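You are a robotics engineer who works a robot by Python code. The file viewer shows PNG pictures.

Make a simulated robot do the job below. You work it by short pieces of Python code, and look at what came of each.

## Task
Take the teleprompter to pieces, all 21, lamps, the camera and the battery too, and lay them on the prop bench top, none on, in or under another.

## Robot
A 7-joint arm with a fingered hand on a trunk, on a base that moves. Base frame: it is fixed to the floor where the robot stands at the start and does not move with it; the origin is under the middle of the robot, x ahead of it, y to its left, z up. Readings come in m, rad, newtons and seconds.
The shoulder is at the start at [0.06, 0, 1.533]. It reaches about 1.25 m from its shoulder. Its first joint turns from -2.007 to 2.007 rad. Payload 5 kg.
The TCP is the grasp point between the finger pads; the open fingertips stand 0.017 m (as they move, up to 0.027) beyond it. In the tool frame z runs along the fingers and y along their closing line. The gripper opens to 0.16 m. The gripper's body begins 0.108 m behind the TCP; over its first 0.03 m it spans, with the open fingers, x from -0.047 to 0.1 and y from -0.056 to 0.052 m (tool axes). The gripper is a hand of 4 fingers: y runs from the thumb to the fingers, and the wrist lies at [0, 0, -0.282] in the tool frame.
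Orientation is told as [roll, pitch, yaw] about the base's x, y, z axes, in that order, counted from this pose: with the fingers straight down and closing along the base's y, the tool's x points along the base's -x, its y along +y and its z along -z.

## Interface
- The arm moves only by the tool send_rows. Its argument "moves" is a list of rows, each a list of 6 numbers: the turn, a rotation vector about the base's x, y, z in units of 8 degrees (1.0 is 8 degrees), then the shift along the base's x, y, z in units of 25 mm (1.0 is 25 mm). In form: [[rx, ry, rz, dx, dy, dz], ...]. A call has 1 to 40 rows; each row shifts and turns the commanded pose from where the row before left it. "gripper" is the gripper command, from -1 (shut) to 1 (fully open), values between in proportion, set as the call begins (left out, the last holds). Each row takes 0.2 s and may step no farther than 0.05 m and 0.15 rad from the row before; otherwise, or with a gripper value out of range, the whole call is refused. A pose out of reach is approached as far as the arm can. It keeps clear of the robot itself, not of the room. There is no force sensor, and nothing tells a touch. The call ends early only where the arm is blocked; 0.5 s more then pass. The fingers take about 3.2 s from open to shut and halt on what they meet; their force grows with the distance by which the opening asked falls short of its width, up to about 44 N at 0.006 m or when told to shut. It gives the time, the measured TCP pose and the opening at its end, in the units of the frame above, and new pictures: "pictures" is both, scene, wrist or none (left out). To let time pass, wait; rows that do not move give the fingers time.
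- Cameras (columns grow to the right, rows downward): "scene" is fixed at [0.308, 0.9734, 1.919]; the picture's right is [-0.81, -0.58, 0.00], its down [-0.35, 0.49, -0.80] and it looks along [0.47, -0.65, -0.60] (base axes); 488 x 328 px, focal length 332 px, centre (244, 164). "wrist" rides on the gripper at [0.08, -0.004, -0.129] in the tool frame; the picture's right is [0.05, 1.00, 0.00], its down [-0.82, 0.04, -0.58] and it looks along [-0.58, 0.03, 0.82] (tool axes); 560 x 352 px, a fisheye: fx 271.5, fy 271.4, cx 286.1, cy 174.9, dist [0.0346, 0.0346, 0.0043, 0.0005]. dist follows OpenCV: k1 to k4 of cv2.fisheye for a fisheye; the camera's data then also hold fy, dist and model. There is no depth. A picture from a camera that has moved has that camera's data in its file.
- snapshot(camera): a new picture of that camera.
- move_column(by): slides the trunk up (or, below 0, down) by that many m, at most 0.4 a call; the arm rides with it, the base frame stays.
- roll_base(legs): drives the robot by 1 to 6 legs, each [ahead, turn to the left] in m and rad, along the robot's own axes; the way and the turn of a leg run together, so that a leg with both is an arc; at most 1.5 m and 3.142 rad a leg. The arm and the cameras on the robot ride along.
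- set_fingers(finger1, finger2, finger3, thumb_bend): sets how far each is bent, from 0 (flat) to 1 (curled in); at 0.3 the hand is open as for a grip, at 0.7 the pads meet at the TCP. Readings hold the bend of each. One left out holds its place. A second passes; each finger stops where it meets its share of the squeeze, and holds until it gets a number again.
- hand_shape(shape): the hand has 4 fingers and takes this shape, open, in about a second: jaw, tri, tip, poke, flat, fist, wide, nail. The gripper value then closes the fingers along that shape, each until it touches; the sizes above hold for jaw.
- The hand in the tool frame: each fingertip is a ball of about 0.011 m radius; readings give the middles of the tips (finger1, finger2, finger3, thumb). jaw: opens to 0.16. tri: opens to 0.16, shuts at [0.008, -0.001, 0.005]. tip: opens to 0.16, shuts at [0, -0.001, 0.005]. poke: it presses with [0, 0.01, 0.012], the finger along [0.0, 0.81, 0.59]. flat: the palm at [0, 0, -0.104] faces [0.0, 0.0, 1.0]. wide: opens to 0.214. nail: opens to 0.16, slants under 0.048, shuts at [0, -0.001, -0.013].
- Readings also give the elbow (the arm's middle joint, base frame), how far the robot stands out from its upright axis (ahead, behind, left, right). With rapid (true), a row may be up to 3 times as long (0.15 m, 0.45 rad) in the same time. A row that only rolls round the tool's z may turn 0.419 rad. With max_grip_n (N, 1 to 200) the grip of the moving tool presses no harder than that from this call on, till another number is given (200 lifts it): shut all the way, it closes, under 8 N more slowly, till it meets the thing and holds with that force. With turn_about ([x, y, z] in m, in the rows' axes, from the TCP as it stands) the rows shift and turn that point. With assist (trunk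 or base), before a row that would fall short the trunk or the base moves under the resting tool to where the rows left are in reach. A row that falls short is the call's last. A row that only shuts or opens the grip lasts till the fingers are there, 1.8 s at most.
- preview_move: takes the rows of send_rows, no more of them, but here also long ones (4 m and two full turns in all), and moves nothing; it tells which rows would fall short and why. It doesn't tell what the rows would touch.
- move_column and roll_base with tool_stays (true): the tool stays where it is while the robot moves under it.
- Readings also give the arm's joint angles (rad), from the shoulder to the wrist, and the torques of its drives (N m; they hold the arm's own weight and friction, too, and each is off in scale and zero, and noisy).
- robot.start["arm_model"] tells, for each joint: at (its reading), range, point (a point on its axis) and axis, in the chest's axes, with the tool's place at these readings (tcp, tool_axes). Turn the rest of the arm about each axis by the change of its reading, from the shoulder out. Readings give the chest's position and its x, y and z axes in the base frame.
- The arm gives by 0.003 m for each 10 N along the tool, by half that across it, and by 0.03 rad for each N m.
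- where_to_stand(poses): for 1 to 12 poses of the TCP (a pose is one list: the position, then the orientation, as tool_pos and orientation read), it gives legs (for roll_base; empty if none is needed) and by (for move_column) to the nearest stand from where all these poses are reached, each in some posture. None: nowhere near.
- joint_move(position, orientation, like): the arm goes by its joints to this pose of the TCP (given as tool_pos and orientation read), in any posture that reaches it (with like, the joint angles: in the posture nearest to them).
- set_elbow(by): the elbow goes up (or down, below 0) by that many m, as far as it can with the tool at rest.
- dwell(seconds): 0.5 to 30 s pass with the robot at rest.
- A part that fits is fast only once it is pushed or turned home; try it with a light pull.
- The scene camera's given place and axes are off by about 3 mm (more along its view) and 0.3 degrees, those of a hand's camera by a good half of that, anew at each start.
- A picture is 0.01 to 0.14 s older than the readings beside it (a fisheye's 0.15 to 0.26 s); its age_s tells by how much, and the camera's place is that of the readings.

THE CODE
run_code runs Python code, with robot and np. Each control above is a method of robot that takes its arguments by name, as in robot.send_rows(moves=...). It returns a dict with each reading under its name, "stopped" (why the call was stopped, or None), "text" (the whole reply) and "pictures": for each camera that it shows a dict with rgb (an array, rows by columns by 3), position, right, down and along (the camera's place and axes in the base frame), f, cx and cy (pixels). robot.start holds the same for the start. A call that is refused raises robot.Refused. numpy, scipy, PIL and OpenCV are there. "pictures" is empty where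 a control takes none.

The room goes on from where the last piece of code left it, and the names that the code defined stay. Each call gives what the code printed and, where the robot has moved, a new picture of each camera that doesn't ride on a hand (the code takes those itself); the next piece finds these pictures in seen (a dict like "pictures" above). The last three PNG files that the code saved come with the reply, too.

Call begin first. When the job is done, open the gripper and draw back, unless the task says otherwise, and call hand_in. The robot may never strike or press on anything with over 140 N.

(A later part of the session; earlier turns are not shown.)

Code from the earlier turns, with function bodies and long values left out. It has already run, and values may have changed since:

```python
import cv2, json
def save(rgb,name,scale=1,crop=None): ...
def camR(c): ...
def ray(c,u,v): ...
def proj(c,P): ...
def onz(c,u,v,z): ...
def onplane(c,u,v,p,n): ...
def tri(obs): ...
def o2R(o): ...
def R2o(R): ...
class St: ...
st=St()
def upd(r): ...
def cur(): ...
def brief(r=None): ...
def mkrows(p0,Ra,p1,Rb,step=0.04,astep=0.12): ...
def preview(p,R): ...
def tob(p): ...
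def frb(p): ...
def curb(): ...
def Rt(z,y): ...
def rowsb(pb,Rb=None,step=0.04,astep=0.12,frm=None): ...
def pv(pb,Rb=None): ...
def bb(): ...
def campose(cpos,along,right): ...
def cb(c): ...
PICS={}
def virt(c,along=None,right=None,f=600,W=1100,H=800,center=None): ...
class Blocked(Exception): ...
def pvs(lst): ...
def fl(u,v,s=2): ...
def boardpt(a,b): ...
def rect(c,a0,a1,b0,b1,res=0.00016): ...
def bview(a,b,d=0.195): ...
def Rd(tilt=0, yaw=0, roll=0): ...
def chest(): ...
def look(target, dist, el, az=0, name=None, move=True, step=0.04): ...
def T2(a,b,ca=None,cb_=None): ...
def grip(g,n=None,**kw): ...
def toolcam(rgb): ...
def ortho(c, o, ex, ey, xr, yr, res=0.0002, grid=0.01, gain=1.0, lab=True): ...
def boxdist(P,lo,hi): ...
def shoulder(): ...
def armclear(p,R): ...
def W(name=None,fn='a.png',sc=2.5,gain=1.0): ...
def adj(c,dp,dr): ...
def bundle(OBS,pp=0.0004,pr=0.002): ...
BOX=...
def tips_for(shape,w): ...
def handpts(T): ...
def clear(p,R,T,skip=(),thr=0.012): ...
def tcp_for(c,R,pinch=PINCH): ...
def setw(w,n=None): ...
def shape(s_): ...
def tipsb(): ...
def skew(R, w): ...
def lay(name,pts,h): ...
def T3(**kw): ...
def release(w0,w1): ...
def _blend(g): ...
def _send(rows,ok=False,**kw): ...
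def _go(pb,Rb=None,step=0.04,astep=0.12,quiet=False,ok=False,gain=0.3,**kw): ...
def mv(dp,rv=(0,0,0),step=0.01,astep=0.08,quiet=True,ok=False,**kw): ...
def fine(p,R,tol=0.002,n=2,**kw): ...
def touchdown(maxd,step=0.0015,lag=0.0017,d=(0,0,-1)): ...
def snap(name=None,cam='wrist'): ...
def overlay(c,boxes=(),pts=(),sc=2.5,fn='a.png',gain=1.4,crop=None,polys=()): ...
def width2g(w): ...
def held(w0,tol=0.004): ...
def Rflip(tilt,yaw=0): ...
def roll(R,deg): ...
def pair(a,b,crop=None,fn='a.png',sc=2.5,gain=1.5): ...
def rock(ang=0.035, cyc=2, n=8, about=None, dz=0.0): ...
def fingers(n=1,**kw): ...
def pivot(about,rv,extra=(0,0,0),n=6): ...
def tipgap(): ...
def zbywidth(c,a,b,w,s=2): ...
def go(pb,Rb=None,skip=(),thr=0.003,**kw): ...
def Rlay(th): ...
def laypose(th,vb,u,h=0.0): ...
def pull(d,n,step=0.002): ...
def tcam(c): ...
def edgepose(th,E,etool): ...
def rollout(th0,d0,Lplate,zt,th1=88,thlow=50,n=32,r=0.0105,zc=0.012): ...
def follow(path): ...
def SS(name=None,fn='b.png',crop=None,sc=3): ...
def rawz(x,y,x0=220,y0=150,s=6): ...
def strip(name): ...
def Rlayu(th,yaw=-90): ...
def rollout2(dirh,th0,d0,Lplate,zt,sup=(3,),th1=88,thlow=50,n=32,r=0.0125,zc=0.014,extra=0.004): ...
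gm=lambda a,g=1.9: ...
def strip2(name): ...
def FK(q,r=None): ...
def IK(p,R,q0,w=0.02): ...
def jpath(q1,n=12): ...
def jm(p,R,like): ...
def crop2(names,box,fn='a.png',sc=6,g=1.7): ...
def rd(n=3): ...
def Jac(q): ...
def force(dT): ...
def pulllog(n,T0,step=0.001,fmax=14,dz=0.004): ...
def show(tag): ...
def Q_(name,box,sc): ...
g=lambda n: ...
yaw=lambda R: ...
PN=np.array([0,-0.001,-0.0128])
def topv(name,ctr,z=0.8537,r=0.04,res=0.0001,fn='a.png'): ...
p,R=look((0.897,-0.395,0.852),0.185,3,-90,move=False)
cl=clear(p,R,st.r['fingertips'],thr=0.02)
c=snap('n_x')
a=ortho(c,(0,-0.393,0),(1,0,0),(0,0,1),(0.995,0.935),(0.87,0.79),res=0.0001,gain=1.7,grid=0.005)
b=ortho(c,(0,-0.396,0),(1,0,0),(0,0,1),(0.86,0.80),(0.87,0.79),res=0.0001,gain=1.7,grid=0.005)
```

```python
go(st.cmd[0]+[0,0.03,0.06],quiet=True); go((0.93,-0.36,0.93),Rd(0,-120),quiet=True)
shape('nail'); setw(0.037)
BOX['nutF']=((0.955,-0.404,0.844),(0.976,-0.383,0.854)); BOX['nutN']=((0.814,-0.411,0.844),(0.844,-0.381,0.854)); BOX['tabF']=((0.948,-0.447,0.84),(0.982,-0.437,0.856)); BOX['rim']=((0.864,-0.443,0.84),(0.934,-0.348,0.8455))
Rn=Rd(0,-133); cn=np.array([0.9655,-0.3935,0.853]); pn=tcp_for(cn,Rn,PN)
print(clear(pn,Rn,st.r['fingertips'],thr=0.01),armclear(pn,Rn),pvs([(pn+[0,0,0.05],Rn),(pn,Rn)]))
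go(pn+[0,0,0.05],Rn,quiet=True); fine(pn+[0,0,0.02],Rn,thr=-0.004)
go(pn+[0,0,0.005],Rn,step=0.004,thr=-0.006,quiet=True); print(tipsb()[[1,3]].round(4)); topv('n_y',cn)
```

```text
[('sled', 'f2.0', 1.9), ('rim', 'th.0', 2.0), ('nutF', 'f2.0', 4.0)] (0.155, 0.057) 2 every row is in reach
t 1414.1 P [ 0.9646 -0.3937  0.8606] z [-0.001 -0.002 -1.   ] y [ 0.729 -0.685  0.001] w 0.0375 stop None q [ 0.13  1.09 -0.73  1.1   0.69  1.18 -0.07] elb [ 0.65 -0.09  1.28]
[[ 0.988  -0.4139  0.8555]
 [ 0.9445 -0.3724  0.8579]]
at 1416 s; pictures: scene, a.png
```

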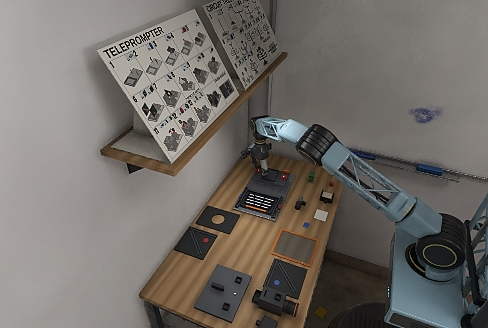

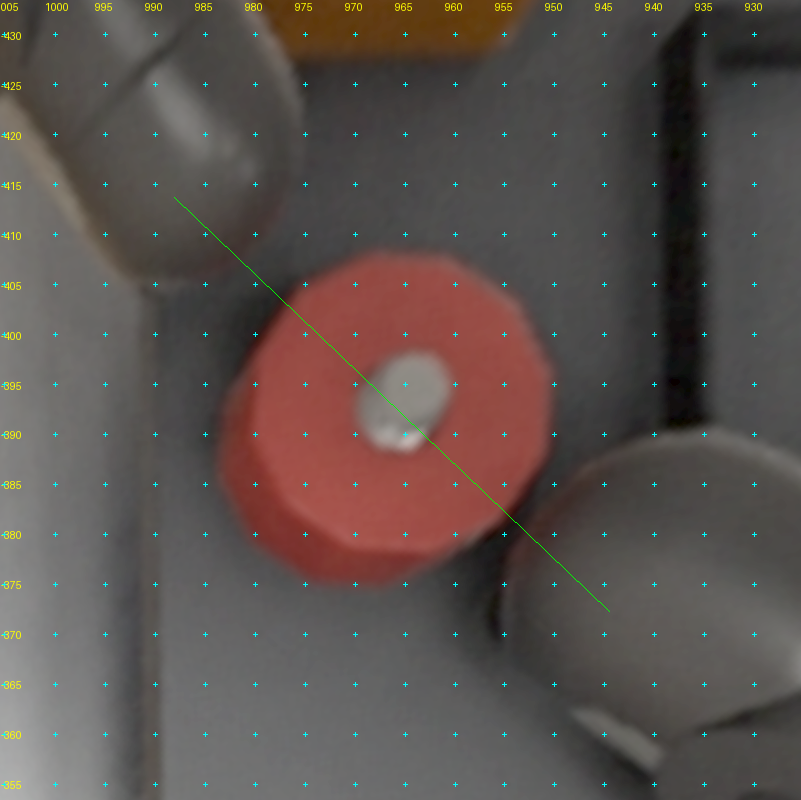

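```python
cn=np.array([0.9652,-0.3933,0.853]); pn=tcp_for(cn,Rn,PN)
go(pn+[0,0,0.002],Rn,step=0.002,thr=-0.009,quiet=True,gain=0); P0,T0=rd(2)
setw(0,6); show('soft'); setw(0,25); P=show('shut'); P,Tq=rd(3); print(tipsb()[[1,3]].round(4))
about=cn.copy(); ims=[topv('n_z0',cn,r=0.022,res=0.00016,fn=None)]
for i in range(4):
    pivot(about,(0,0,np.radians(7)),n=3); P,T=rd(2); print(P.round(4),round(yaw(st.cmd[1]),1),round(yaw(curb()[1]),1),(T-Tq).round(2),round(tipgap(),4)); ims.append(topv('n_z%d'%(i+1),cn,r=0.022,res=0.00016,fn=None))
    if abs(T[6]-Tq[6])>0.9: break
save(np.hstack(ims),'a.png',1)
```

```text
soft [ 0.9678 -0.3945  0.8427] -0.5 [-1.  -0.3 -0.1] 0.0466
shut [ 0.9668 -0.3944  0.842 ] 0.2 [-0.6  0.   1.3] 0.0451
[[ 0.9818 -0.4087  0.8544]
 [ 0.9491 -0.3777  0.8567]]
[ 0.9667 -0.3943  0.8418] -36.0 -36.2 [ 1.04  2.2  -0.59  0.52 -0.61  0.29 -0.15] 0.0451
[ 0.9667 -0.3942  0.8423] -29.0 -29.4 [ 2.    0.66 -2.    0.35 -0.7   0.4  -0.21] 0.0454
[ 0.9673 -0.393   0.8411] -22.0 -22.1 [ 3.19  1.76 -0.87  1.18 -0.94  0.48 -0.26] 0.0454
[ 0.9674 -0.3929  0.8409] -15.0 -15.1 [ 2.53  1.68 -1.21  1.31 -0.86  0.64 -0.25] 0.0454
at 1430 s; pictures: scene, a.png
```

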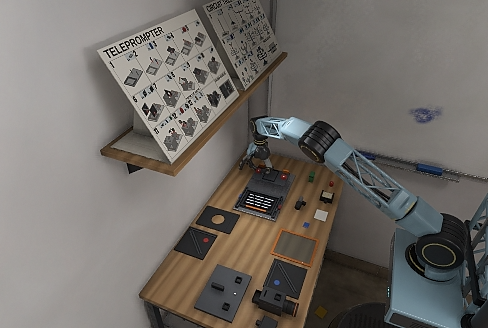

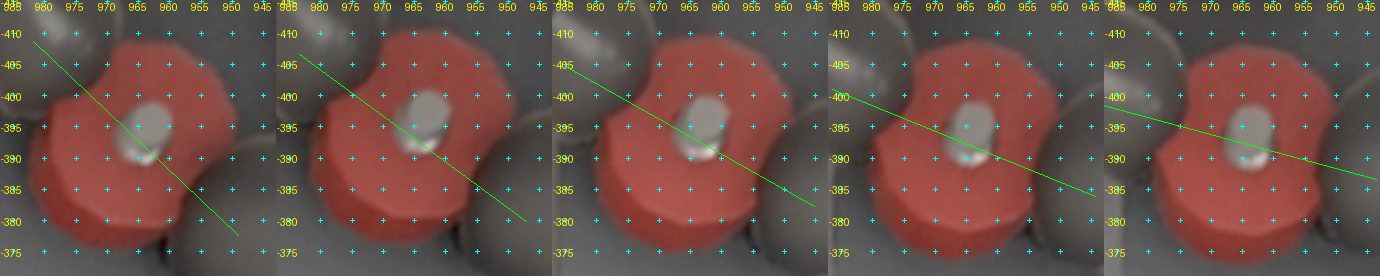

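```python
P0,T0=rd(2)
pulllog(4,T0,step=0.0012,fmax=8,dz=0.003)
snap('n_1'); crop2(['n_z4','n_1'],(210,150,350,270),sc=5,g=1.8)
```

```text
[ 0.9674 -0.3929  0.8411] 2.3 [ 1.2 -0.8  1.6] 0.0454
[ 0.9674 -0.3929  0.8415] 3.1 [0.7 0.5 2.1] 0.0447
[ 0.9673 -0.3939  0.8427] 3.1 [ 2.3 -1.7  4.2] 0.0447
[ 0.9667 -0.3936  0.8445] 2.5 [ 2.6 -0.8  3.3] 0.0437
at 1434 s; pictures: scene, a.png
```

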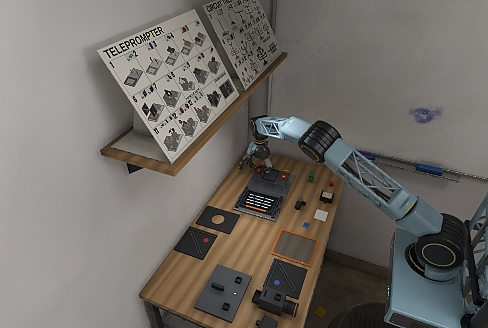

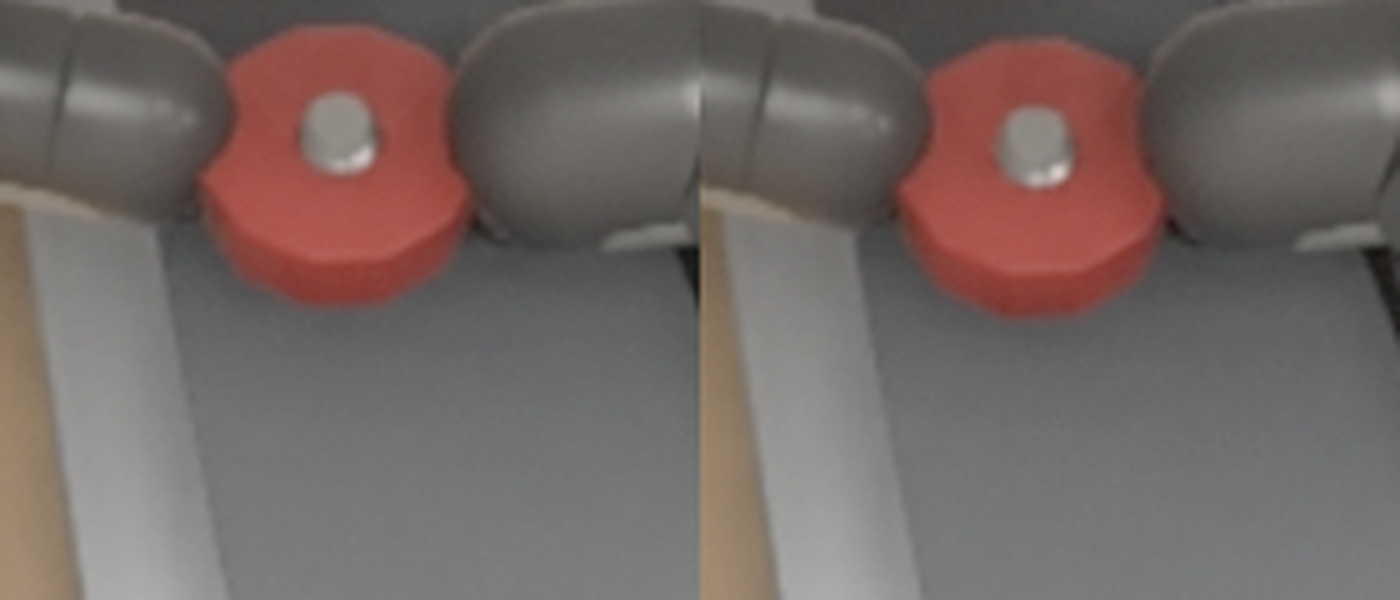

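```python
def nutstroke(cn,y0,y1,zc=0.8555,n=25,w=0.022,log=True,dz=0.0):
    R0_=Rd(0,y0); c_=np.array([cn[0],cn[1],zc]); p=tcp_for(c_,R0_,PN)
    setw(0.037); go(st.cmd[0]+[0,0,0.012],quiet=True,thr=-0.02,gain=0)
    go(p+[0,0,0.012],R0_,astep=0.14,quiet=True,thr=-0.02,gain=0); go(p,R0_,step=0.004,quiet=True,thr=-0.02,gain=0)
    setw(w,n); P,Tq=rd(1); out=[round(tipgap(),4)]
    k=int(np.ceil(abs(y1-y0)/20))
    for i in range(k):
        pivot(c_,(0,0,np.radians((y1-y0)/k)),extra=(0,0,dz/k),n=3); T=np.array(st.r['joint torques']); out.append((round(T[6]-Tq[6],2),round(tipgap(),4),round(curb()[0][2],4)))
        if abs(T[6]-Tq[6])>0.9: print('torque stop'); break
    if log: print(out,st.r['fingertips'][0])
nutstroke(cn,-135,-52)
topv('n_2',cn,fn='b.png'); crop2(['n_z4','n_2'],(210,150,350,270),sc=5,g=1.8)
```

```text
[0.0466, (np.float64(-0.01), 0.0466, np.float64(0.8429)), (np.float64(-0.01), 0.0465, np.float64(0.8431)), (np.float64(-0.16), 0.0413, np.float64(0.8408)), (np.float64(-0.22), 0.0452, np.float64(0.8417)), (np.float64(0.06), 0.0447, np.float64(0.8415))] [0.0311, 0.1218, -0.0127]
at 1448 s; pictures: scene, b.png, a.png
```

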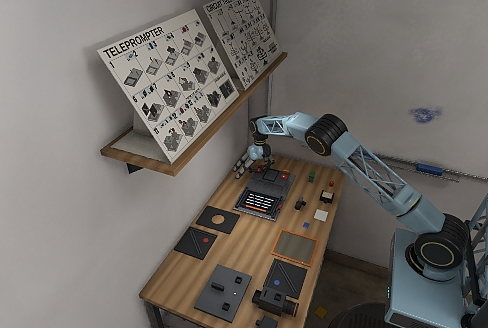

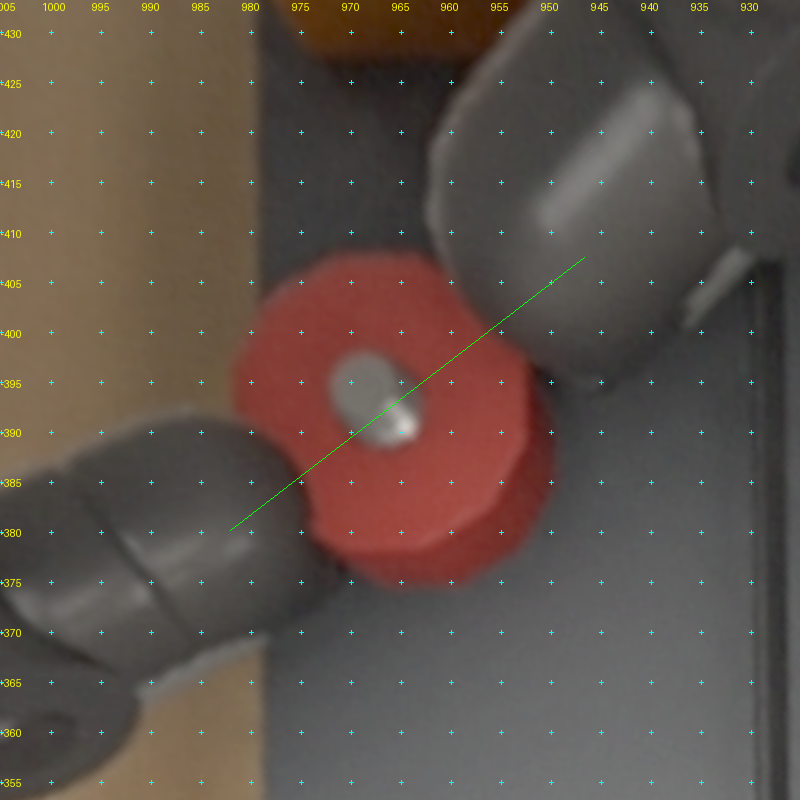

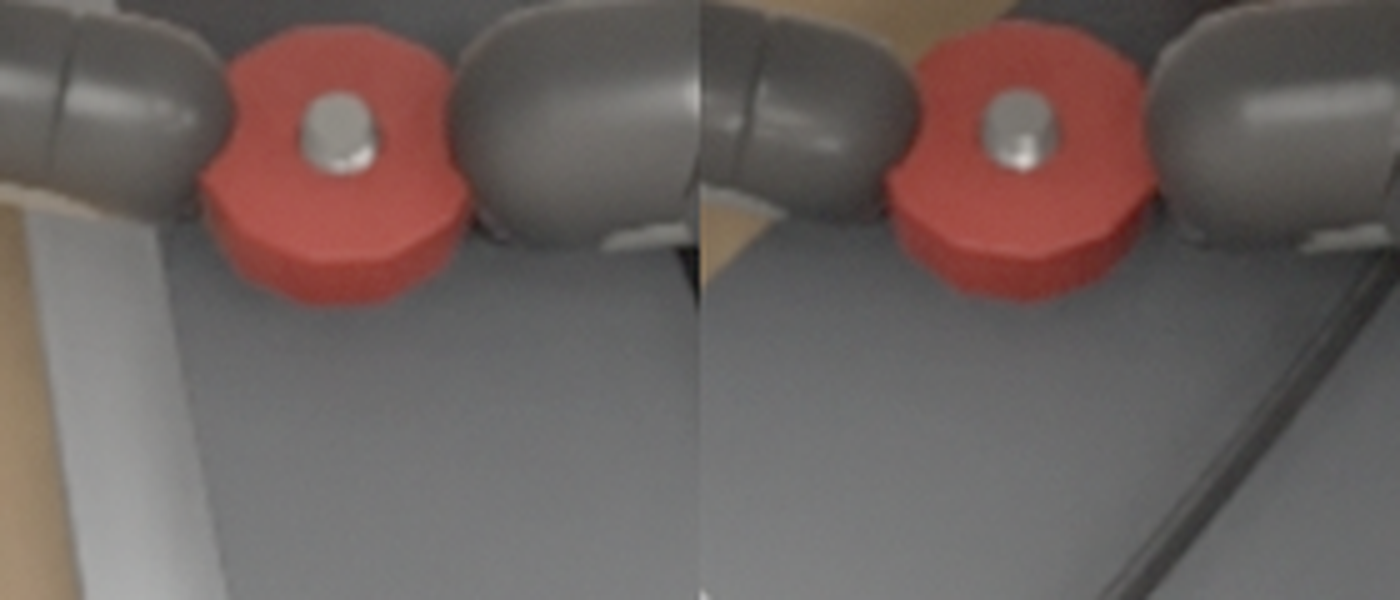

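```python
cn=np.array([0.9662,-0.3932,0.853]); Rn=Rd(0,-143); pn=tcp_for(cn,Rn,PN)
setw(0.037); mv((0,0,0.015)); go(pn+[0,0,0.015],Rn,astep=0.14,quiet=True,thr=-0.02,gain=0); go(pn+[0,0,0.002],Rn,step=0.004,quiet=True,thr=-0.02,gain=0); P0,T0=rd(2)
for i in range(6):
    mv((0,0,-0.0015)); P,T=rd(1); F=force(T-T0); lag=st.cmd[0][2]-P[2]; print(P.round(4),round(lag*1000,1),F,tipsb()[[1,3],2].round(4).tolist())
    if lag<-0.0025: break
setw(0.012,6); show('soft'); print(tipsb()[[1,3]].round(4)); snap('n_3')
mv((0,0,0.002))
pulllog(6,T0,step=0.0015,fmax=14,dz=0.006)
snap('n_4'); crop2(['n_3','n_4'],(210,150,350,270),sc=5,g=1.8)
```

```text
[ 0.9675 -0.395   0.8403] 0.4 [-1.   0.8  0.5] [0.8511, 0.8542]
[ 0.9676 -0.3952  0.8397] -0.5 [ 0.2  0.9 -1.8] [0.8515, 0.8535]
[ 0.9666 -0.3938  0.839 ] -1.3 [ 2.7 -1.2 -7.7] [0.8507, 0.8529]
[ 0.9671 -0.3941  0.8386] -2.4 [ 0.2  0.9 -7.7] [0.8503, 0.8524]
[ 0.9677 -0.394   0.8377] -3.0 [ -0.7   0.3 -10.4] [0.85, 0.8527]
soft [ 0.9664 -0.3917  0.8364] -1.7 [ 1.2 -3.  -7.6] 0.0412
[[ 0.9776 -0.4054  0.8503]
 [ 0.952  -0.3731  0.8517]]
[ 0.9655 -0.3949  0.8383] -0.1 [ 0.2 -3.  -4.8] 0.0417
[ 0.9677 -0.3935  0.8402] -0.5 [ 3.4 -3.3 -2.5] 0.0411
[ 0.9679 -0.3938  0.8405] 0.7 [ 2.7 -4.1 -0.1] 0.0397
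[ 0.9653 -0.3943  0.842 ] 0.7 [ 2.4 -2.7  3.3] 0.0397
[ 0.9668 -0.3934  0.8432] 1.0 [ 0.5 -0.7  6.1] 0.0409
at 1469 s; pictures: scene, a.png
```

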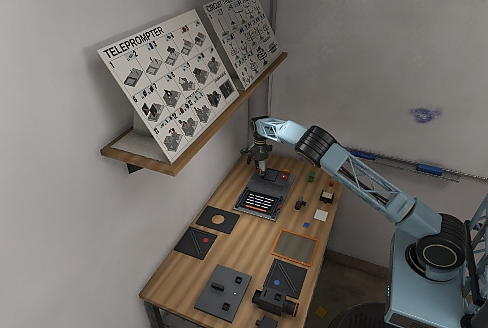

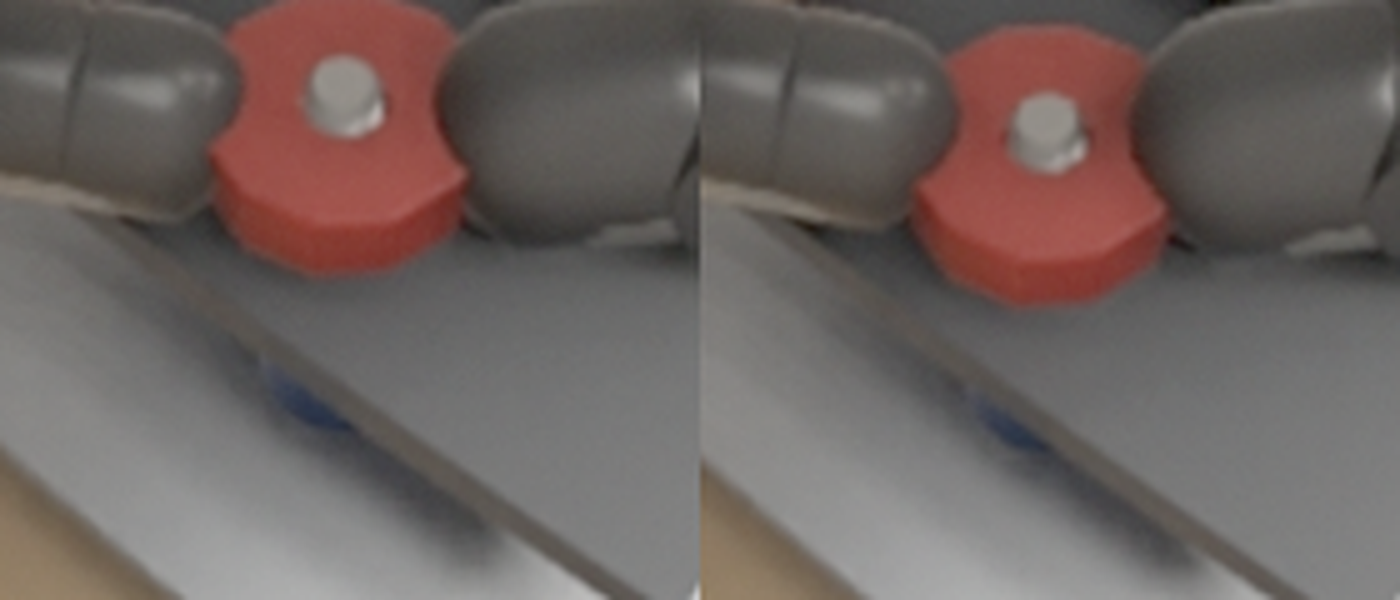

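```python
for i in range(8):
    mv((0,0,0.0015)); P,T=rd(1); lag=st.cmd[0][2]-P[2]; F=force(T-T0); print(P.round(4),round(lag*1000,1),F,round(tipgap(),4),st.r['fingertips'][1][2],st.r['fingertips'][3][2])
    if F[2]>16.5 or (i>1 and F[2]<3): break
snap('n_5'); crop2(['n_4','n_5'],(210,150,350,270),sc=5,g=1.8)
```

```text
[ 0.9665 -0.3928  0.8428] 2.9 [ 2.9 -2.6  6.1] 0.0409 -0.0121 -0.0135
[ 0.966  -0.3943  0.8435] 3.7 [ 5.  -3.7  6.6] 0.0387 -0.0112 -0.0131
[ 0.966  -0.3943  0.8437] 5.0 [ 2.8 -3.3 10.5] 0.0387 -0.0112 -0.0131
[ 0.966  -0.3943  0.8439] 6.3 [ 3.1 -3.9 14.7] 0.04 -0.0112 -0.0128
[ 0.9662 -0.3938  0.844 ] 7.7 [ 4.2 -4.1 17.6] 0.04 -0.0112 -0.0128
at 1473 s; pictures: scene, a.png
```

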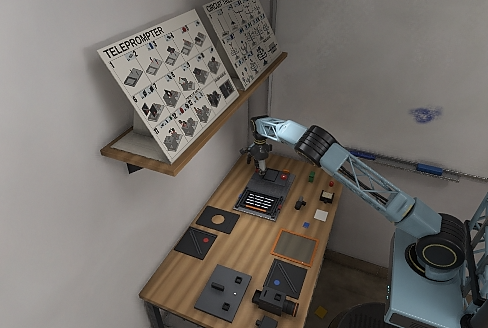

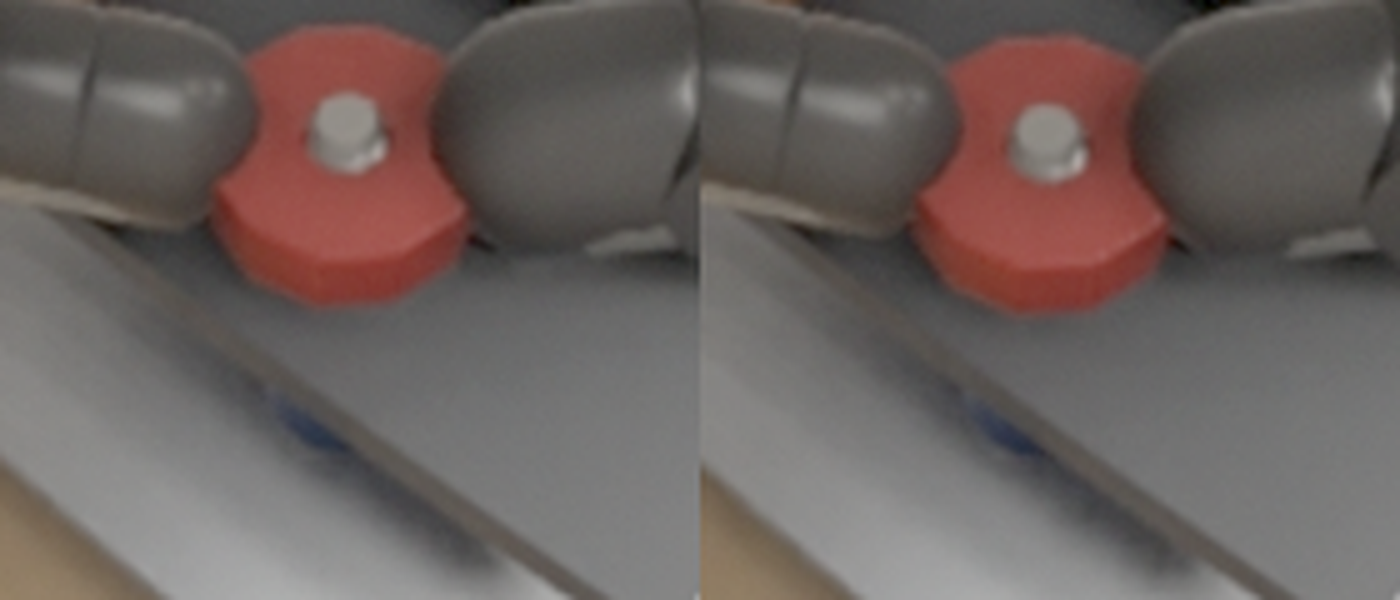

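```python
mv((0,0,-0.010),step=0.0025)
names=[]
for k in range(4):
    nutstroke(cn,-140,-52); snap('n_6%d'%k); names.append('n_6%d'%k)
crop2(['n_2']+names,(245,150,305,220),sc=5,g=1.8)
```

```text
[0.0459, (np.float64(-0.03), 0.0458, np.float64(0.8431)), (np.float64(-0.08), 0.0456, np.float64(0.8427)), (np.float64(0.22), 0.0464, np.float64(0.8424)), (np.float64(-0.09), 0.0464, np.float64(0.8429)), (np.float64(0.0), 0.0464, np.float64(0.8428))] [0.03, 0.0943, 0.0054]
[0.0466, (np.float64(-0.02), 0.0456, np.float64(0.8441)), (np.float64(0.06), 0.0456, np.float64(0.8434)), (np.float64(0.08), 0.0456, np.float64(0.8432)), (np.float64(0.08), 0.046, np.float64(0.8435)), (np.float64(0.1), 0.046, np.float64(0.8435))] [0.0299, 0.094, 0.0046]
[0.0454, (np.float64(-0.13), 0.0454, np.float64(0.8444)), (np.float64(-0.09), 0.0464, np.float64(0.8417)), (np.float64(-0.03), 0.0469, np.float64(0.8414)), (np.float64(-0.11), 0.0461, np.float64(0.8419)), (np.float64(-0.06), 0.0461, np.float64(0.8429))] [0.03, 0.0949, 0.004]
[0.0466, (np.float64(0.0), 0.0466, np.float64(0.8426)), (np.float64(-0.09), 0.046, np.float64(0.8429)), (np.float64(0.15), 0.046, np.float64(0.843)), (np.float64(0.21), 0.0466, np.float64(0.8434)), (np.float64(-0.06), 0.0461, np.float64(0.8415))] [0.0303, 0.0949, 0.0037]
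at 1532 s; pictures: scene, a.png
```

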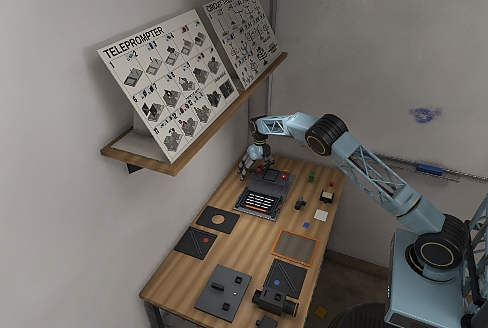

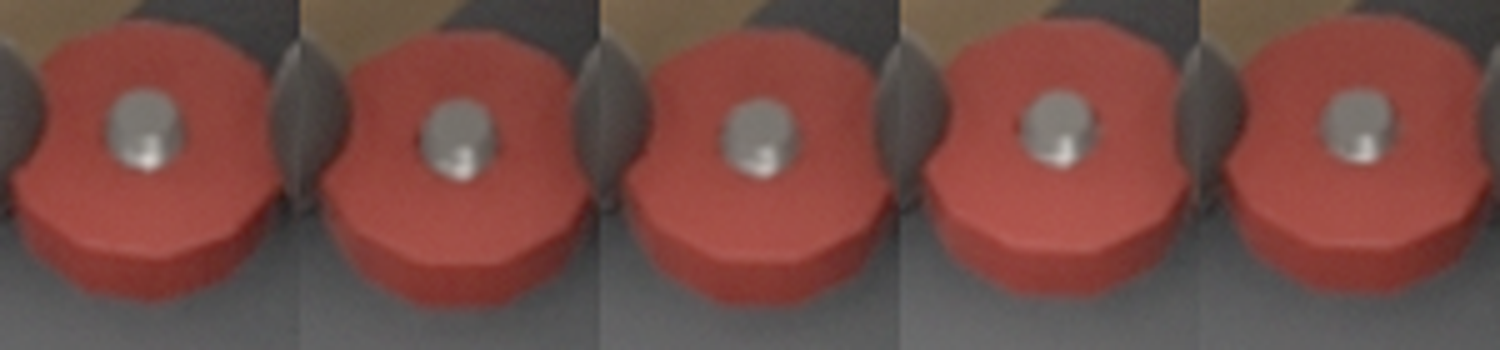

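```python
setw(0.037); mv((0,0,0.0065),step=0.003); 
setw(0.020,10); print(tipgap(),st.r['gripper_width'],st.r['fingertips'],st.r['bend']); snap('n_7')
fingers(2,finger1=0.0,finger3=0.0); print(tipgap()); snap('n_8')
upd(robot.send_rows(moves=[[0]*6]*3)); print(st.r['fingertips'],tipsb().round(4))
crop2(['n_7','n_8'],(210,150,350,270),sc=5,g=1.8)
```

```text
0.0455 0.022 [[0.0298, 0.1106, -0.0056], [0.0003, 0.021, -0.0121], [-0.0301, 0.1138, -0.0046], [0.0006, -0.0245, -0.0149]] [0.14, 0.7, 0.1, 0.54]
[0.01, 0.7, 0.11, 0.55] [[0.0296, 0.1251, -0.0162], [0.0003, 0.021, -0.0121], [-0.0298, 0.1119, -0.0049], [-0.0006, -0.0251, -0.014]]
0.0461
[[0.0296, 0.1251, -0.0162], [0.0003, 0.021, -0.0121], [-0.03, 0.1126, -0.0044], [-0.0006, -0.0251, -0.014]] [[ 1.047  -0.2915  0.8654]
 [ 0.9831 -0.3788  0.8614]
 [ 1.0739 -0.3461  0.8534]
 [ 0.9474 -0.408   0.8633]]
at 1541 s; pictures: scene, a.png
```

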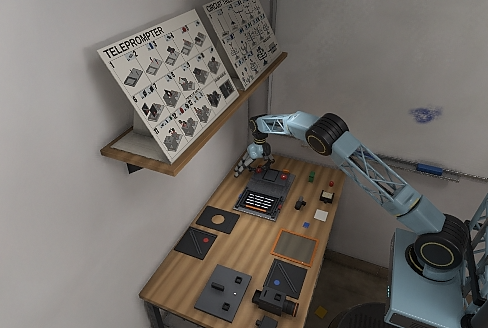

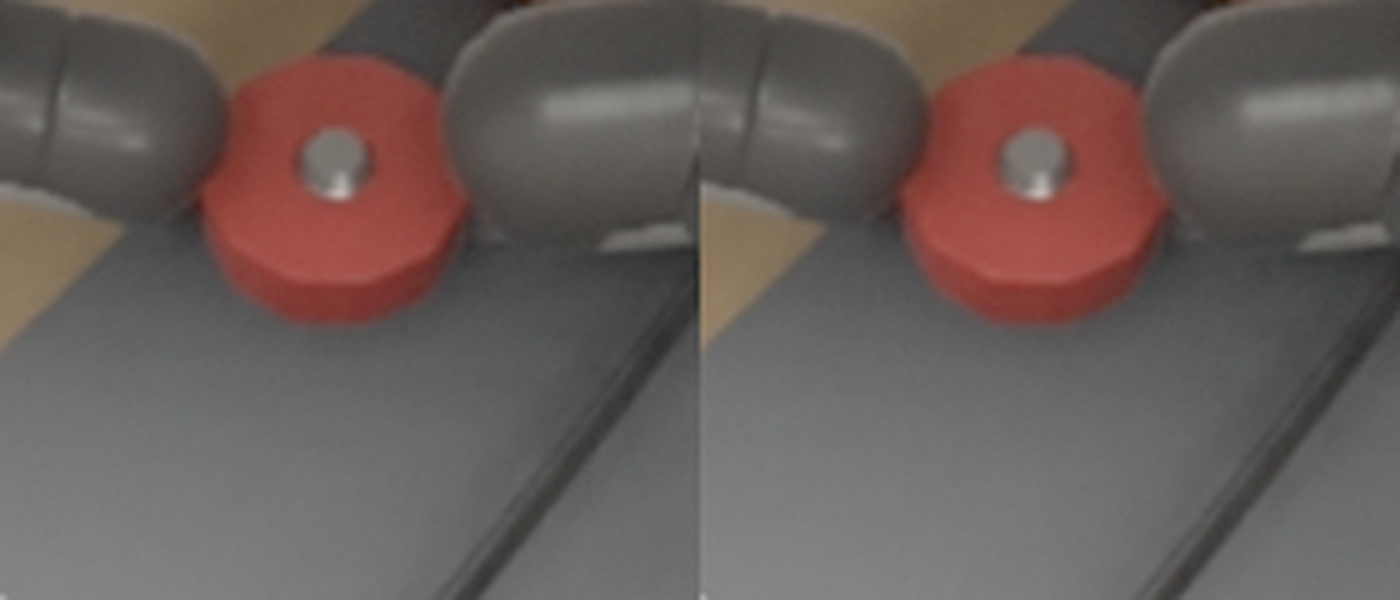

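```python
def stroke(cn,zc,y0=-198,y1=12,n=10,rise=0.0008,name=None):
    c_=np.array([cn[0],cn[1],zc]); R0_=Rd(0,y0); p=tcp_for(c_,R0_,PN)
    grip(width2g(0.040)); grip(width2g(0.040)); mv((0,0,0.004))
    ycur=st.yaw; k=int(np.ceil(abs(y0-ycur)/8))
    if k: follow([(tcp_for(c_+[0,0,0.004],Rd(0,y),PN),Rd(0,y)) for y in np.linspace(ycur,y0,k+1)[1:]])
    follow([(p,R0_)]); st.yaw=y0
    grip(width2g(0.020),n); grip(width2g(0.020),n); Tq=np.array(st.r['joint torques']); out=[round(tipgap(),4)]
    ys=np.linspace(y0,y1,28)[1:]
    for j,ch in enumerate(np.array_split(ys,3)):
        follow([(tcp_for(c_+[0,0,rise*(y-y0)/(y1-y0)],Rd(0,y),PN),Rd(0,y)) for y in ch]); st.yaw=ch[-1]
        T=np.array(st.r['joint torques']); out.append((float(round(T[6]-Tq[6],2)),round(tipgap(),4),(1000*(curb()[0]-st.cmd[0])).round(1).tolist()))
        if abs(T[6]-Tq[6])>0.7: print(out); raise Blocked('torque')
    print(out)
    if name: snap(name)
st.yaw=-52; zc=0.8625
print(pvs([(tcp_for(cn+[0,0,0.01],Rd(0,y),PN),Rd(0,y)) for y in (-100,-150,-198,-150,-100,-50,12)]))
names=[]
for k in range(3):
    stroke(cn,zc,name='n_9%d'%k); names.append('n_9%d'%k); zc+=0.0008
crop2(['n_8']+names,(240,150,312,230),sc=5,g=1.8)
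```

```text
21 every row is in reach
[0.0435, (0.01, 0.0439, [-1.2, -0.4, -0.4]), (-0.09, 0.0439, [0.3, 0.8, 1.0]), (-0.15, 0.0433, [-0.9, 1.4, 0.6])]
[0.0468, (0.18, 0.0454, [0.1, 0.6, 1.3]), (0.12, 0.0462, [0.0, 1.4, -0.8]), (0.18, 0.046, [-0.1, 1.4, -0.4])]
[0.0467, (0.05, 0.0458, [-0.3, -0.2, 0.2]), (-0.08, 0.0444, [1.7, 1.7, -0.4]), (-0.06, 0.0442, [0.8, 1.6, -0.9])]
at 1627 s; pictures: scene, a.png
```

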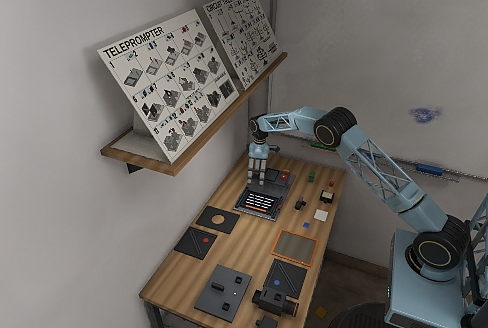

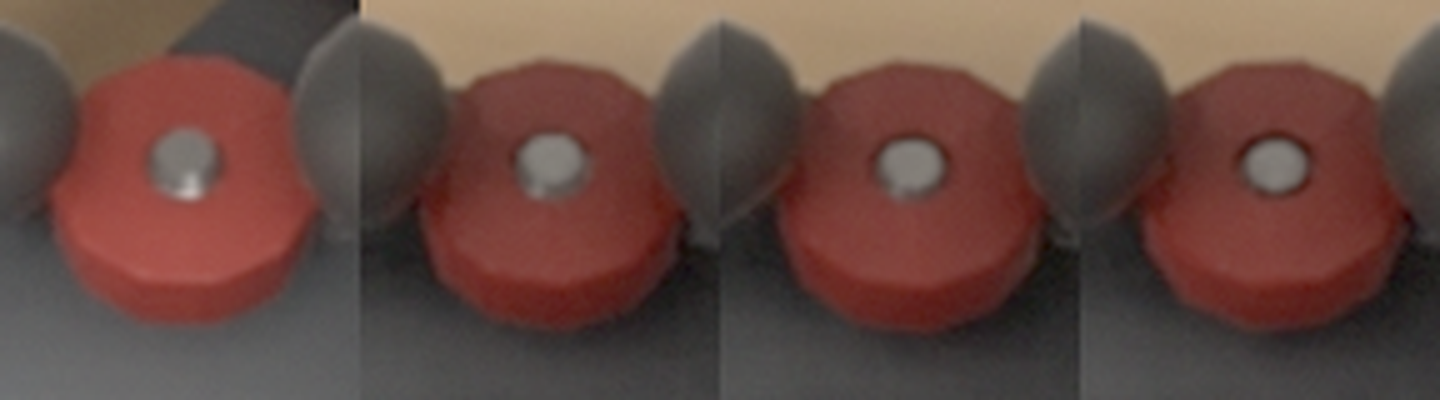

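```python
def redpos(name):
    a=np.rot90(PICS[name]['rgb'],2)[140:250,235:315].astype(float); m=(a[...,0]>1.6*a[...,1]+5)&(a[...,0]>1.6*a[...,2]+5)
    m=cv2.morphologyEx(m.astype(np.uint8),cv2.MORPH_OPEN,np.ones((3,3),np.uint8)); ys,xs=np.nonzero(m); return np.array([xs.mean()+235,ys.mean()+140]).round(2)
print([redpos(n) for n in ['n_8']+names])
def lifttest(tag):
    a=redpos(tag); z0=curb()[0][2]; mv((0,0,0.004),step=0.002); snap(tag+'u'); b=redpos(tag+'u'); dz=curb()[0][2]-z0
    free=dz>0.0027 and b[1]-a[1]<1.0
    print('lift',a,b,round(dz*1000,1),'FREE' if free else ''); 
    if not free: mv((0,0,-0.004),step=0.002)
    return free
def unscrew(cn,nmax,pre,**kw):
    global zc
    names=[]
    for k in range(nmax):
        tag='%s%d'%(pre,k); stroke(cn,zc,name=tag,**kw); names.append(tag); zc+=0.00073*abs(kw.get('y1',12)-kw.get('y0',-198))/210
        if lifttest(tag): names.append(tag+'u'); break
    crop2(names[-5:],(240,150,312,230),sc=4,g=1.8); print('zc',zc)
unscrew(cn,5,'n_A')
```

```text
[array([277.04, 186.48]), array([277.32, 189.75]), array([277.44, 189.88]), array([277.83, 189.61])]
[0.0458, (0.07, 0.0466, [-0.3, 0.2, -1.3]), (0.05, 0.0455, [0.2, 1.0, -2.3]), (-0.16, 0.0444, [-1.3, 2.6, -1.3])]
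lift [278.12 186.79] [277.92 187.96] 2.4 
[0.0466, (0.07, 0.0446, [-1.8, -0.1, -1.8]), (0.05, 0.0439, [1.5, 0.5, -0.6]), (-0.2, 0.0437, [0.0, 2.6, 0.2])]
lift [278.65 187.55] [277.44 188.49] -0.1 
[0.0461, (-0.08, 0.0473, [-0.9, -0.6, -1.8]), (-0.2, 0.0458, [0.2, 1.1, -2.5]), (0.03, 0.0458, [-1.4, 0.9, -3.0])]
lift [277.58 184.58] [278.24 187.06] 3.1 
[0.0464, (0.08, 0.0454, [-1.3, 0.8, -4.1]), (0.09, 0.0455, [-0.1, 2.0, -3.8]), (0.11, 0.0454, [-1.0, 2.1, -3.6])]
lift [277.44 186.5 ] [278.02 186.48] 1.5 
[0.0465, (-0.02, 0.0465, [-0.3, 1.2, -6.0]), (0.13, 0.0445, [0.5, 0.2, -3.5]), (-0.07, 0.0448, [-1.1, 2.5, -4.0])]
lift [277.88 185.18] [278.7  185.28] 2.5 
zc 0.8685500000000002
at 1786 s; pictures: scene, a.png
```

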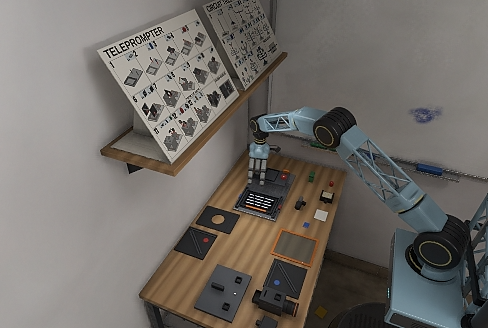

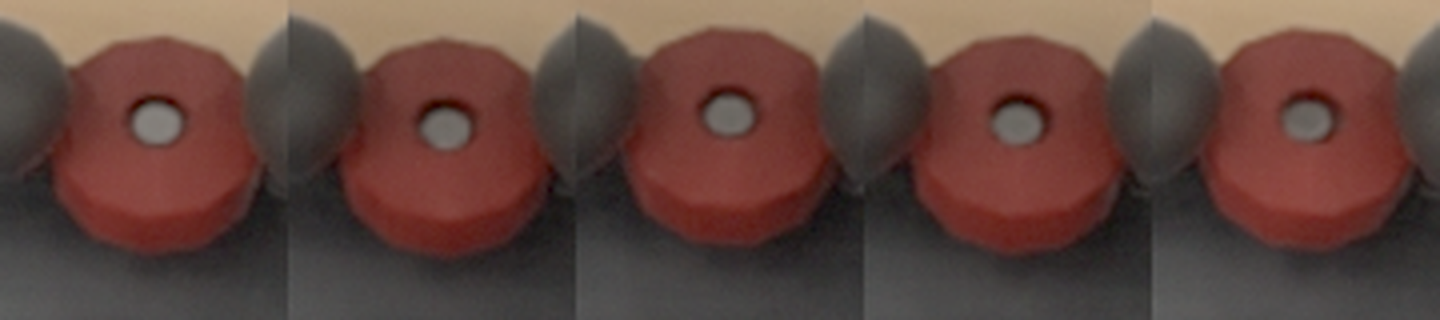

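```python
P0,T0=rd(2); print(P0,st.cmd[0]); snap('n_B0'); names=['n_B0']
for i in range(4):
    mv((0,0,0.002)); P,T=rd(1); snap('n_B%d'%(i+1)); names.append('n_B%d'%(i+1)); F=force(T-T0); print(P.round(4),F,round(tipgap(),4),redpos(names[-1]))
    if F[2]>9: break
crop2(names,(240,150,312,230),sc=4,g=1.8)
```

```text
[ 0.9652 -0.3909  0.8526] [ 0.966  -0.3922  0.8558]
[ 0.9652 -0.3909  0.8529] [ 1.5 -0.4  3.1] 0.0441 [277.89 185.05]
[ 0.9628 -0.3903  0.8547] [ 1.6 -0.9  4.5] 0.0435 [277.89 185.64]
[ 0.9641 -0.3914  0.855 ] [1.7 0.1 5.9] 0.044 [274.95 188.56]
[ 0.9647 -0.3901  0.8572] [-0.5  2.7  5.9] 0.0449 [275.4  190.29]
at 1794 s; pictures: scene, a.png
```

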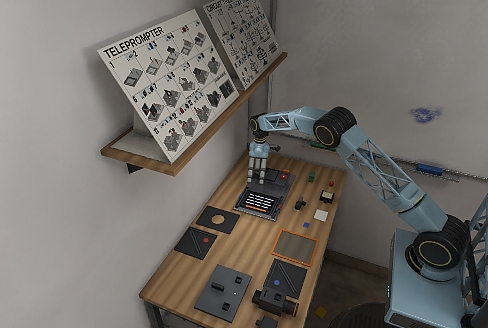

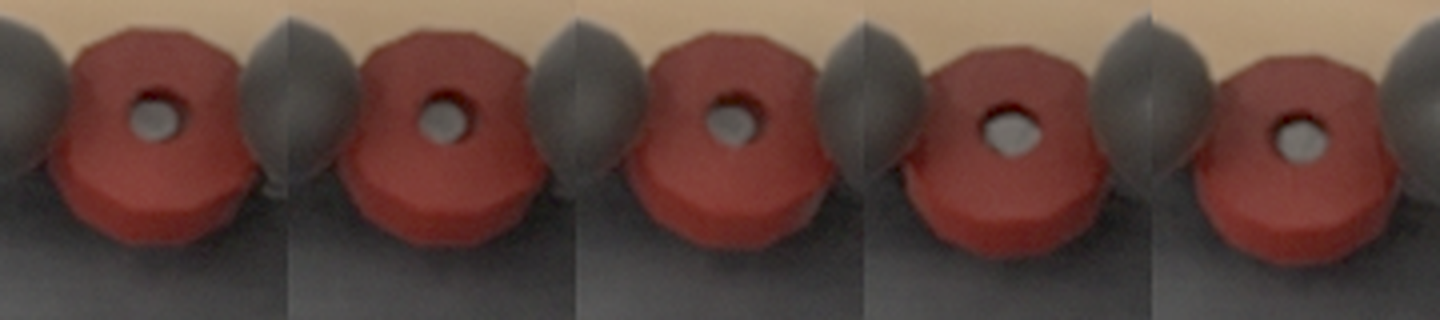

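```python
def sideview(name,fn='a.png'):
    go((0.92,-0.35,0.95),Rd(0,-90),quiet=True,astep=0.14); shape('wide'); grip(1); grip(1)
    p,R=look((0.897,-0.395,0.855),0.185,3,-90,move=False)
    go(p+[0,0.04,0.05],R,quiet=True); go(p,R,step=0.015,quiet=True); c=snap(name)
    a=ortho(c,(0,-0.393,0),(1,0,0),(0,0,1),(0.995,0.935),(0.885,0.825),res=0.0001,gain=1.7,grid=0.005)
    b=ortho(c,(0,-0.396,0),(1,0,0),(0,0,1),(0.86,0.80),(0.885,0.825),res=0.0001,gain=1.7,grid=0.005)
    save(np.hstack([a,b]),fn,1)
    go(st.cmd[0]+[0,0.03,0.06],quiet=True); go((0.92,-0.35,0.94),Rd(0,-90),quiet=True); shape('nail'); setw(0.04)
mv((0,0,-0.004)); setw(0.04); st.cmd=curb(); mv((0,0,0.04),step=0.01)
sideview('n_C')
```

```text
P [ 0.898 -0.361  0.849] wrist [ 0.898 -0.14   1.024] tips [[1.018, -0.337, 0.837], [1.017, -0.355, 0.862], [1.014, -0.374, 0.886], [0.778, -0.345, 0.855]]
at 1814 s; pictures: scene, a.png
```

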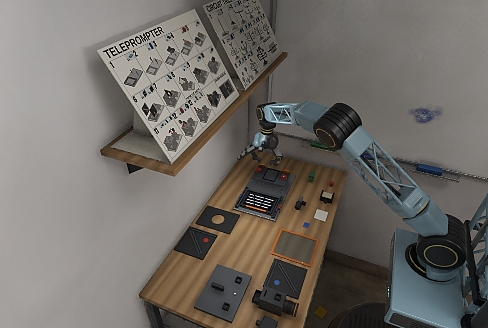

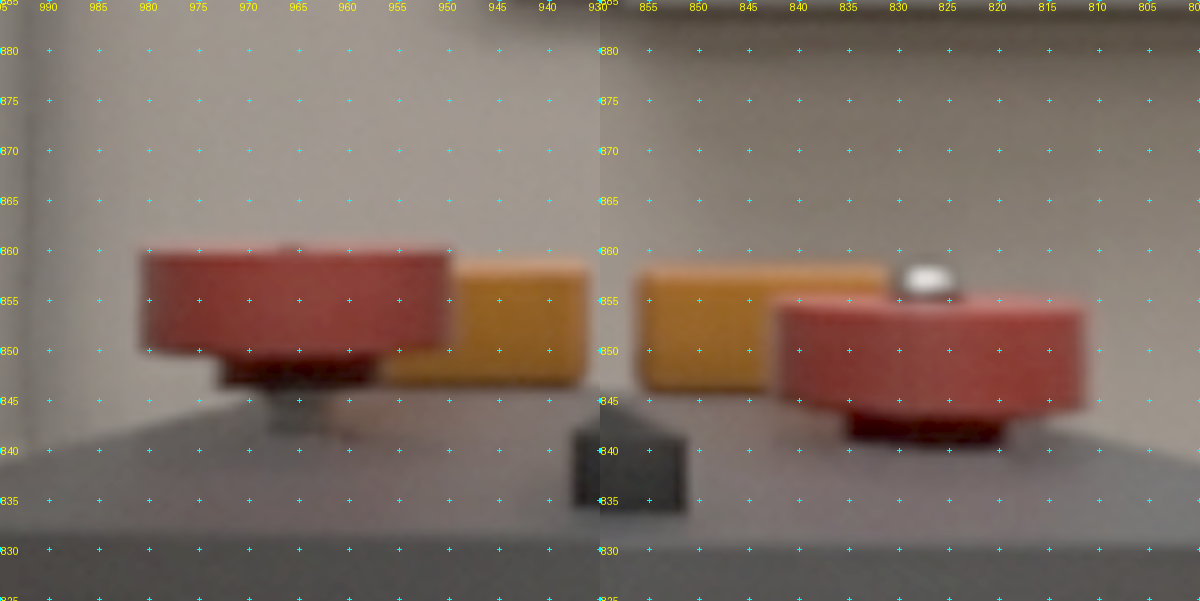

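```python
cn=np.array([0.9655,-0.3925,0.8565]); Rn=Rd(0,-135); pn=tcp_for(cn,Rn,PN)
go(pn+[0,0,0.04],Rn,quiet=True,thr=-0.02); fine(pn+[0,0,0.012],Rn,thr=-0.02); topv('n_D',cn,z=0.859,fn='b.png')
go(pn,Rn,step=0.004,quiet=True,thr=-0.02); P0,T0=rd(2); print(tipsb()[[1,3]].round(4))
setw(0.012,4); show('soft'); snap('n_E0'); names=['n_E0']
for i in range(4):
    pivot(cn,(0,0,np.radians(12)),extra=(0,0,0.003),n=3); P,T=rd(1); snap('n_E%d'%(i+1)); names.append('n_E%d'%(i+1)); F=force(T-T0); print(P.round(4),round((st.cmd[0][2]-P[2])*1000,1),F,round(tipgap(),4),redpos(names[-1]))
    if F[2]>12: break
crop2(names,(240,140,312,220),sc=4,g=1.8)
```

```text
t 1816.4 P [ 0.9657 -0.393   0.8572] z [-0.004 -0.001 -1.   ] y [ 0.71  -0.704 -0.002] w 0.0396 stop None q [ 0.12  1.09 -0.74  1.1   0.7   1.18 -0.04] elb [ 0.65 -0.09  1.28]
[[ 0.9879 -0.4146  0.8568]
 [ 0.9426 -0.37    0.8581]]
soft [ 0.9659 -0.3931  0.8443] -0.4 [-0.6 -0.9  0.6] 0.0494
[ 0.9668 -0.3918  0.8462] 0.7 [ 1.9 -0.2 -0.6] 0.0494 [277.64 178.72]
[ 0.9653 -0.3927  0.8502] -0.3 [ 1.7  0.2 -1.3] 0.0494 [277.06 177.76]
[ 0.967  -0.3925  0.8517] 1.2 [ 3.1 -0.3  0.3] 0.0494 [277.64 177.62]
[ 0.9659 -0.3911  0.8558] 0.1 [ 3.4  0.1 -1.7] 0.0494 [278.86 175.77]
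at 1829 s; pictures: scene, b.png, a.png
```

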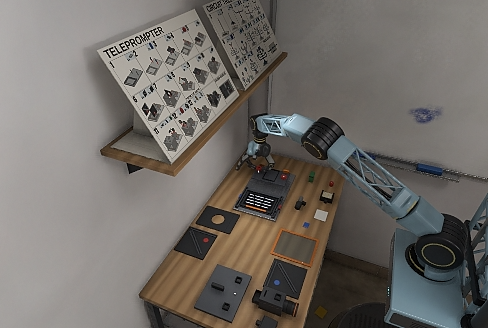

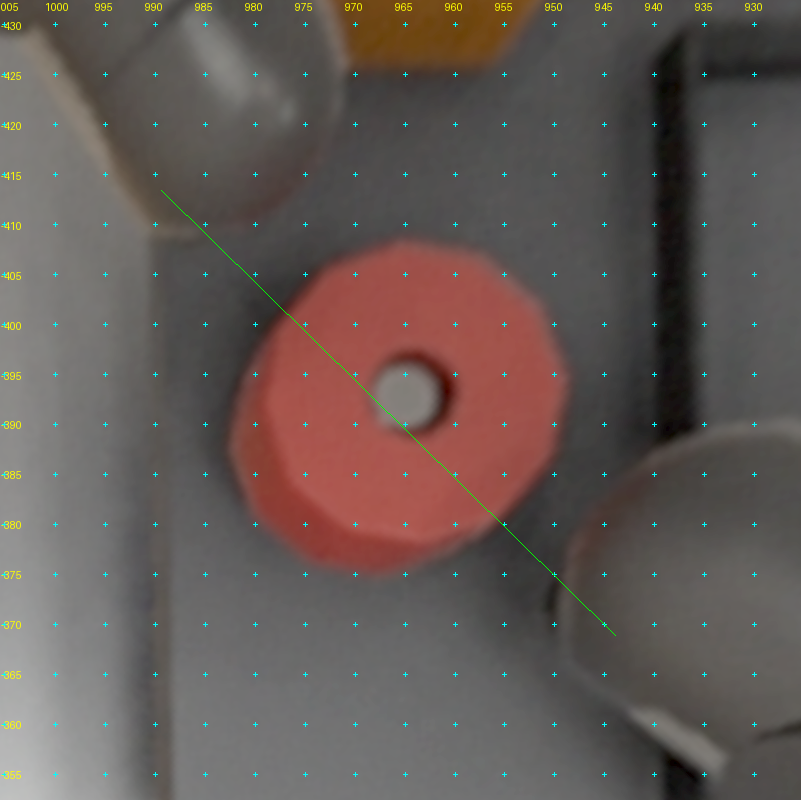

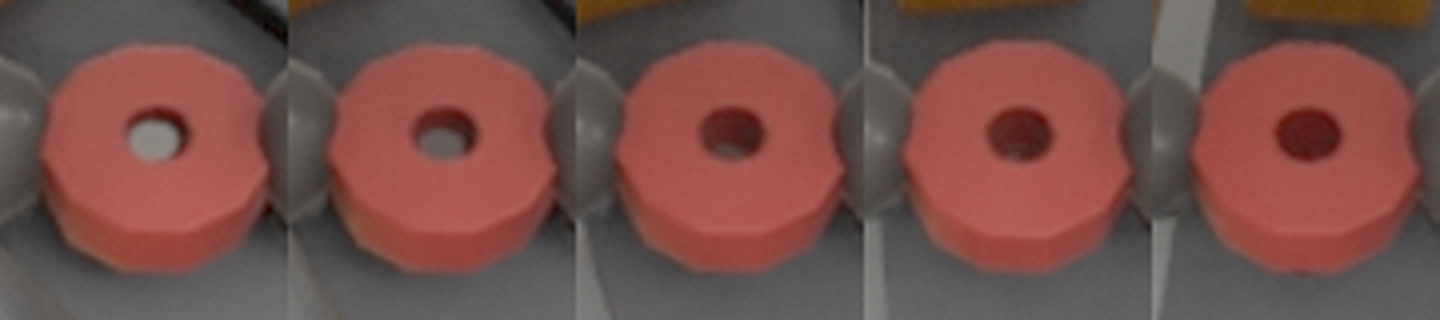

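```python
g0=tipgap(); mv((0,0,0.012),step=0.003); mv((0,0,0.04),step=0.01); print(tipgap(),st.r['fingertips']); del BOX['nutF']
BOX['pinF']=((0.961,-0.397,0.84),(0.969,-0.389,0.859))
Rl=Rd(0,0); dest=tcp_for((1.025,0.345,0.781+0.012),Rl,PN)
print(clear(dest,Rl,st.r['fingertips'],thr=0.02),armclear(dest,Rl),pvs([((0.90,-0.1,0.92),Rd(0,-45)),((0.97,0.25,0.90),Rl),(dest+[0,0,0.06],Rl),(dest,Rl)]))
go((0.90,-0.1,0.92),Rd(0,-45),step=0.02,quiet=True); go((0.97,0.25,0.90),Rl,step=0.02,quiet=True); go(dest+[0,0,0.06],Rl,step=0.02,quiet=True)
go(dest+[0,0,0.028],Rl,step=0.01); print(tipgap(),tipsb().round(4)); W('n_F','a.png',2,1.5)
```

```text
0.0494 [[0.0296, 0.1048, -0.001], [0.0003, 0.0221, -0.0119], [-0.0295, 0.1061, -0.0002], [0.0003, -0.0273, -0.0132]]
[('table', 'f2.0', -1.4)] (0.191, 0.08) 7 every row is in reach
t 1841.8 P [1.0247 0.3451 0.8086] z [-0.002  0.003 -1.   ] y [-0.004  1.     0.003] w 0.0237 stop None q [-0.5   1.14 -0.25  0.91  0.25  1.12 -1.29] elb [0.61 0.21 1.26]
0.0494 [[0.9947 0.4498 0.81  ]
 [1.0244 0.3672 0.8206]
 [1.0538 0.4514 0.8091]
 [1.0246 0.3178 0.8217]]
at 1842 s; pictures: scene, a.png
```

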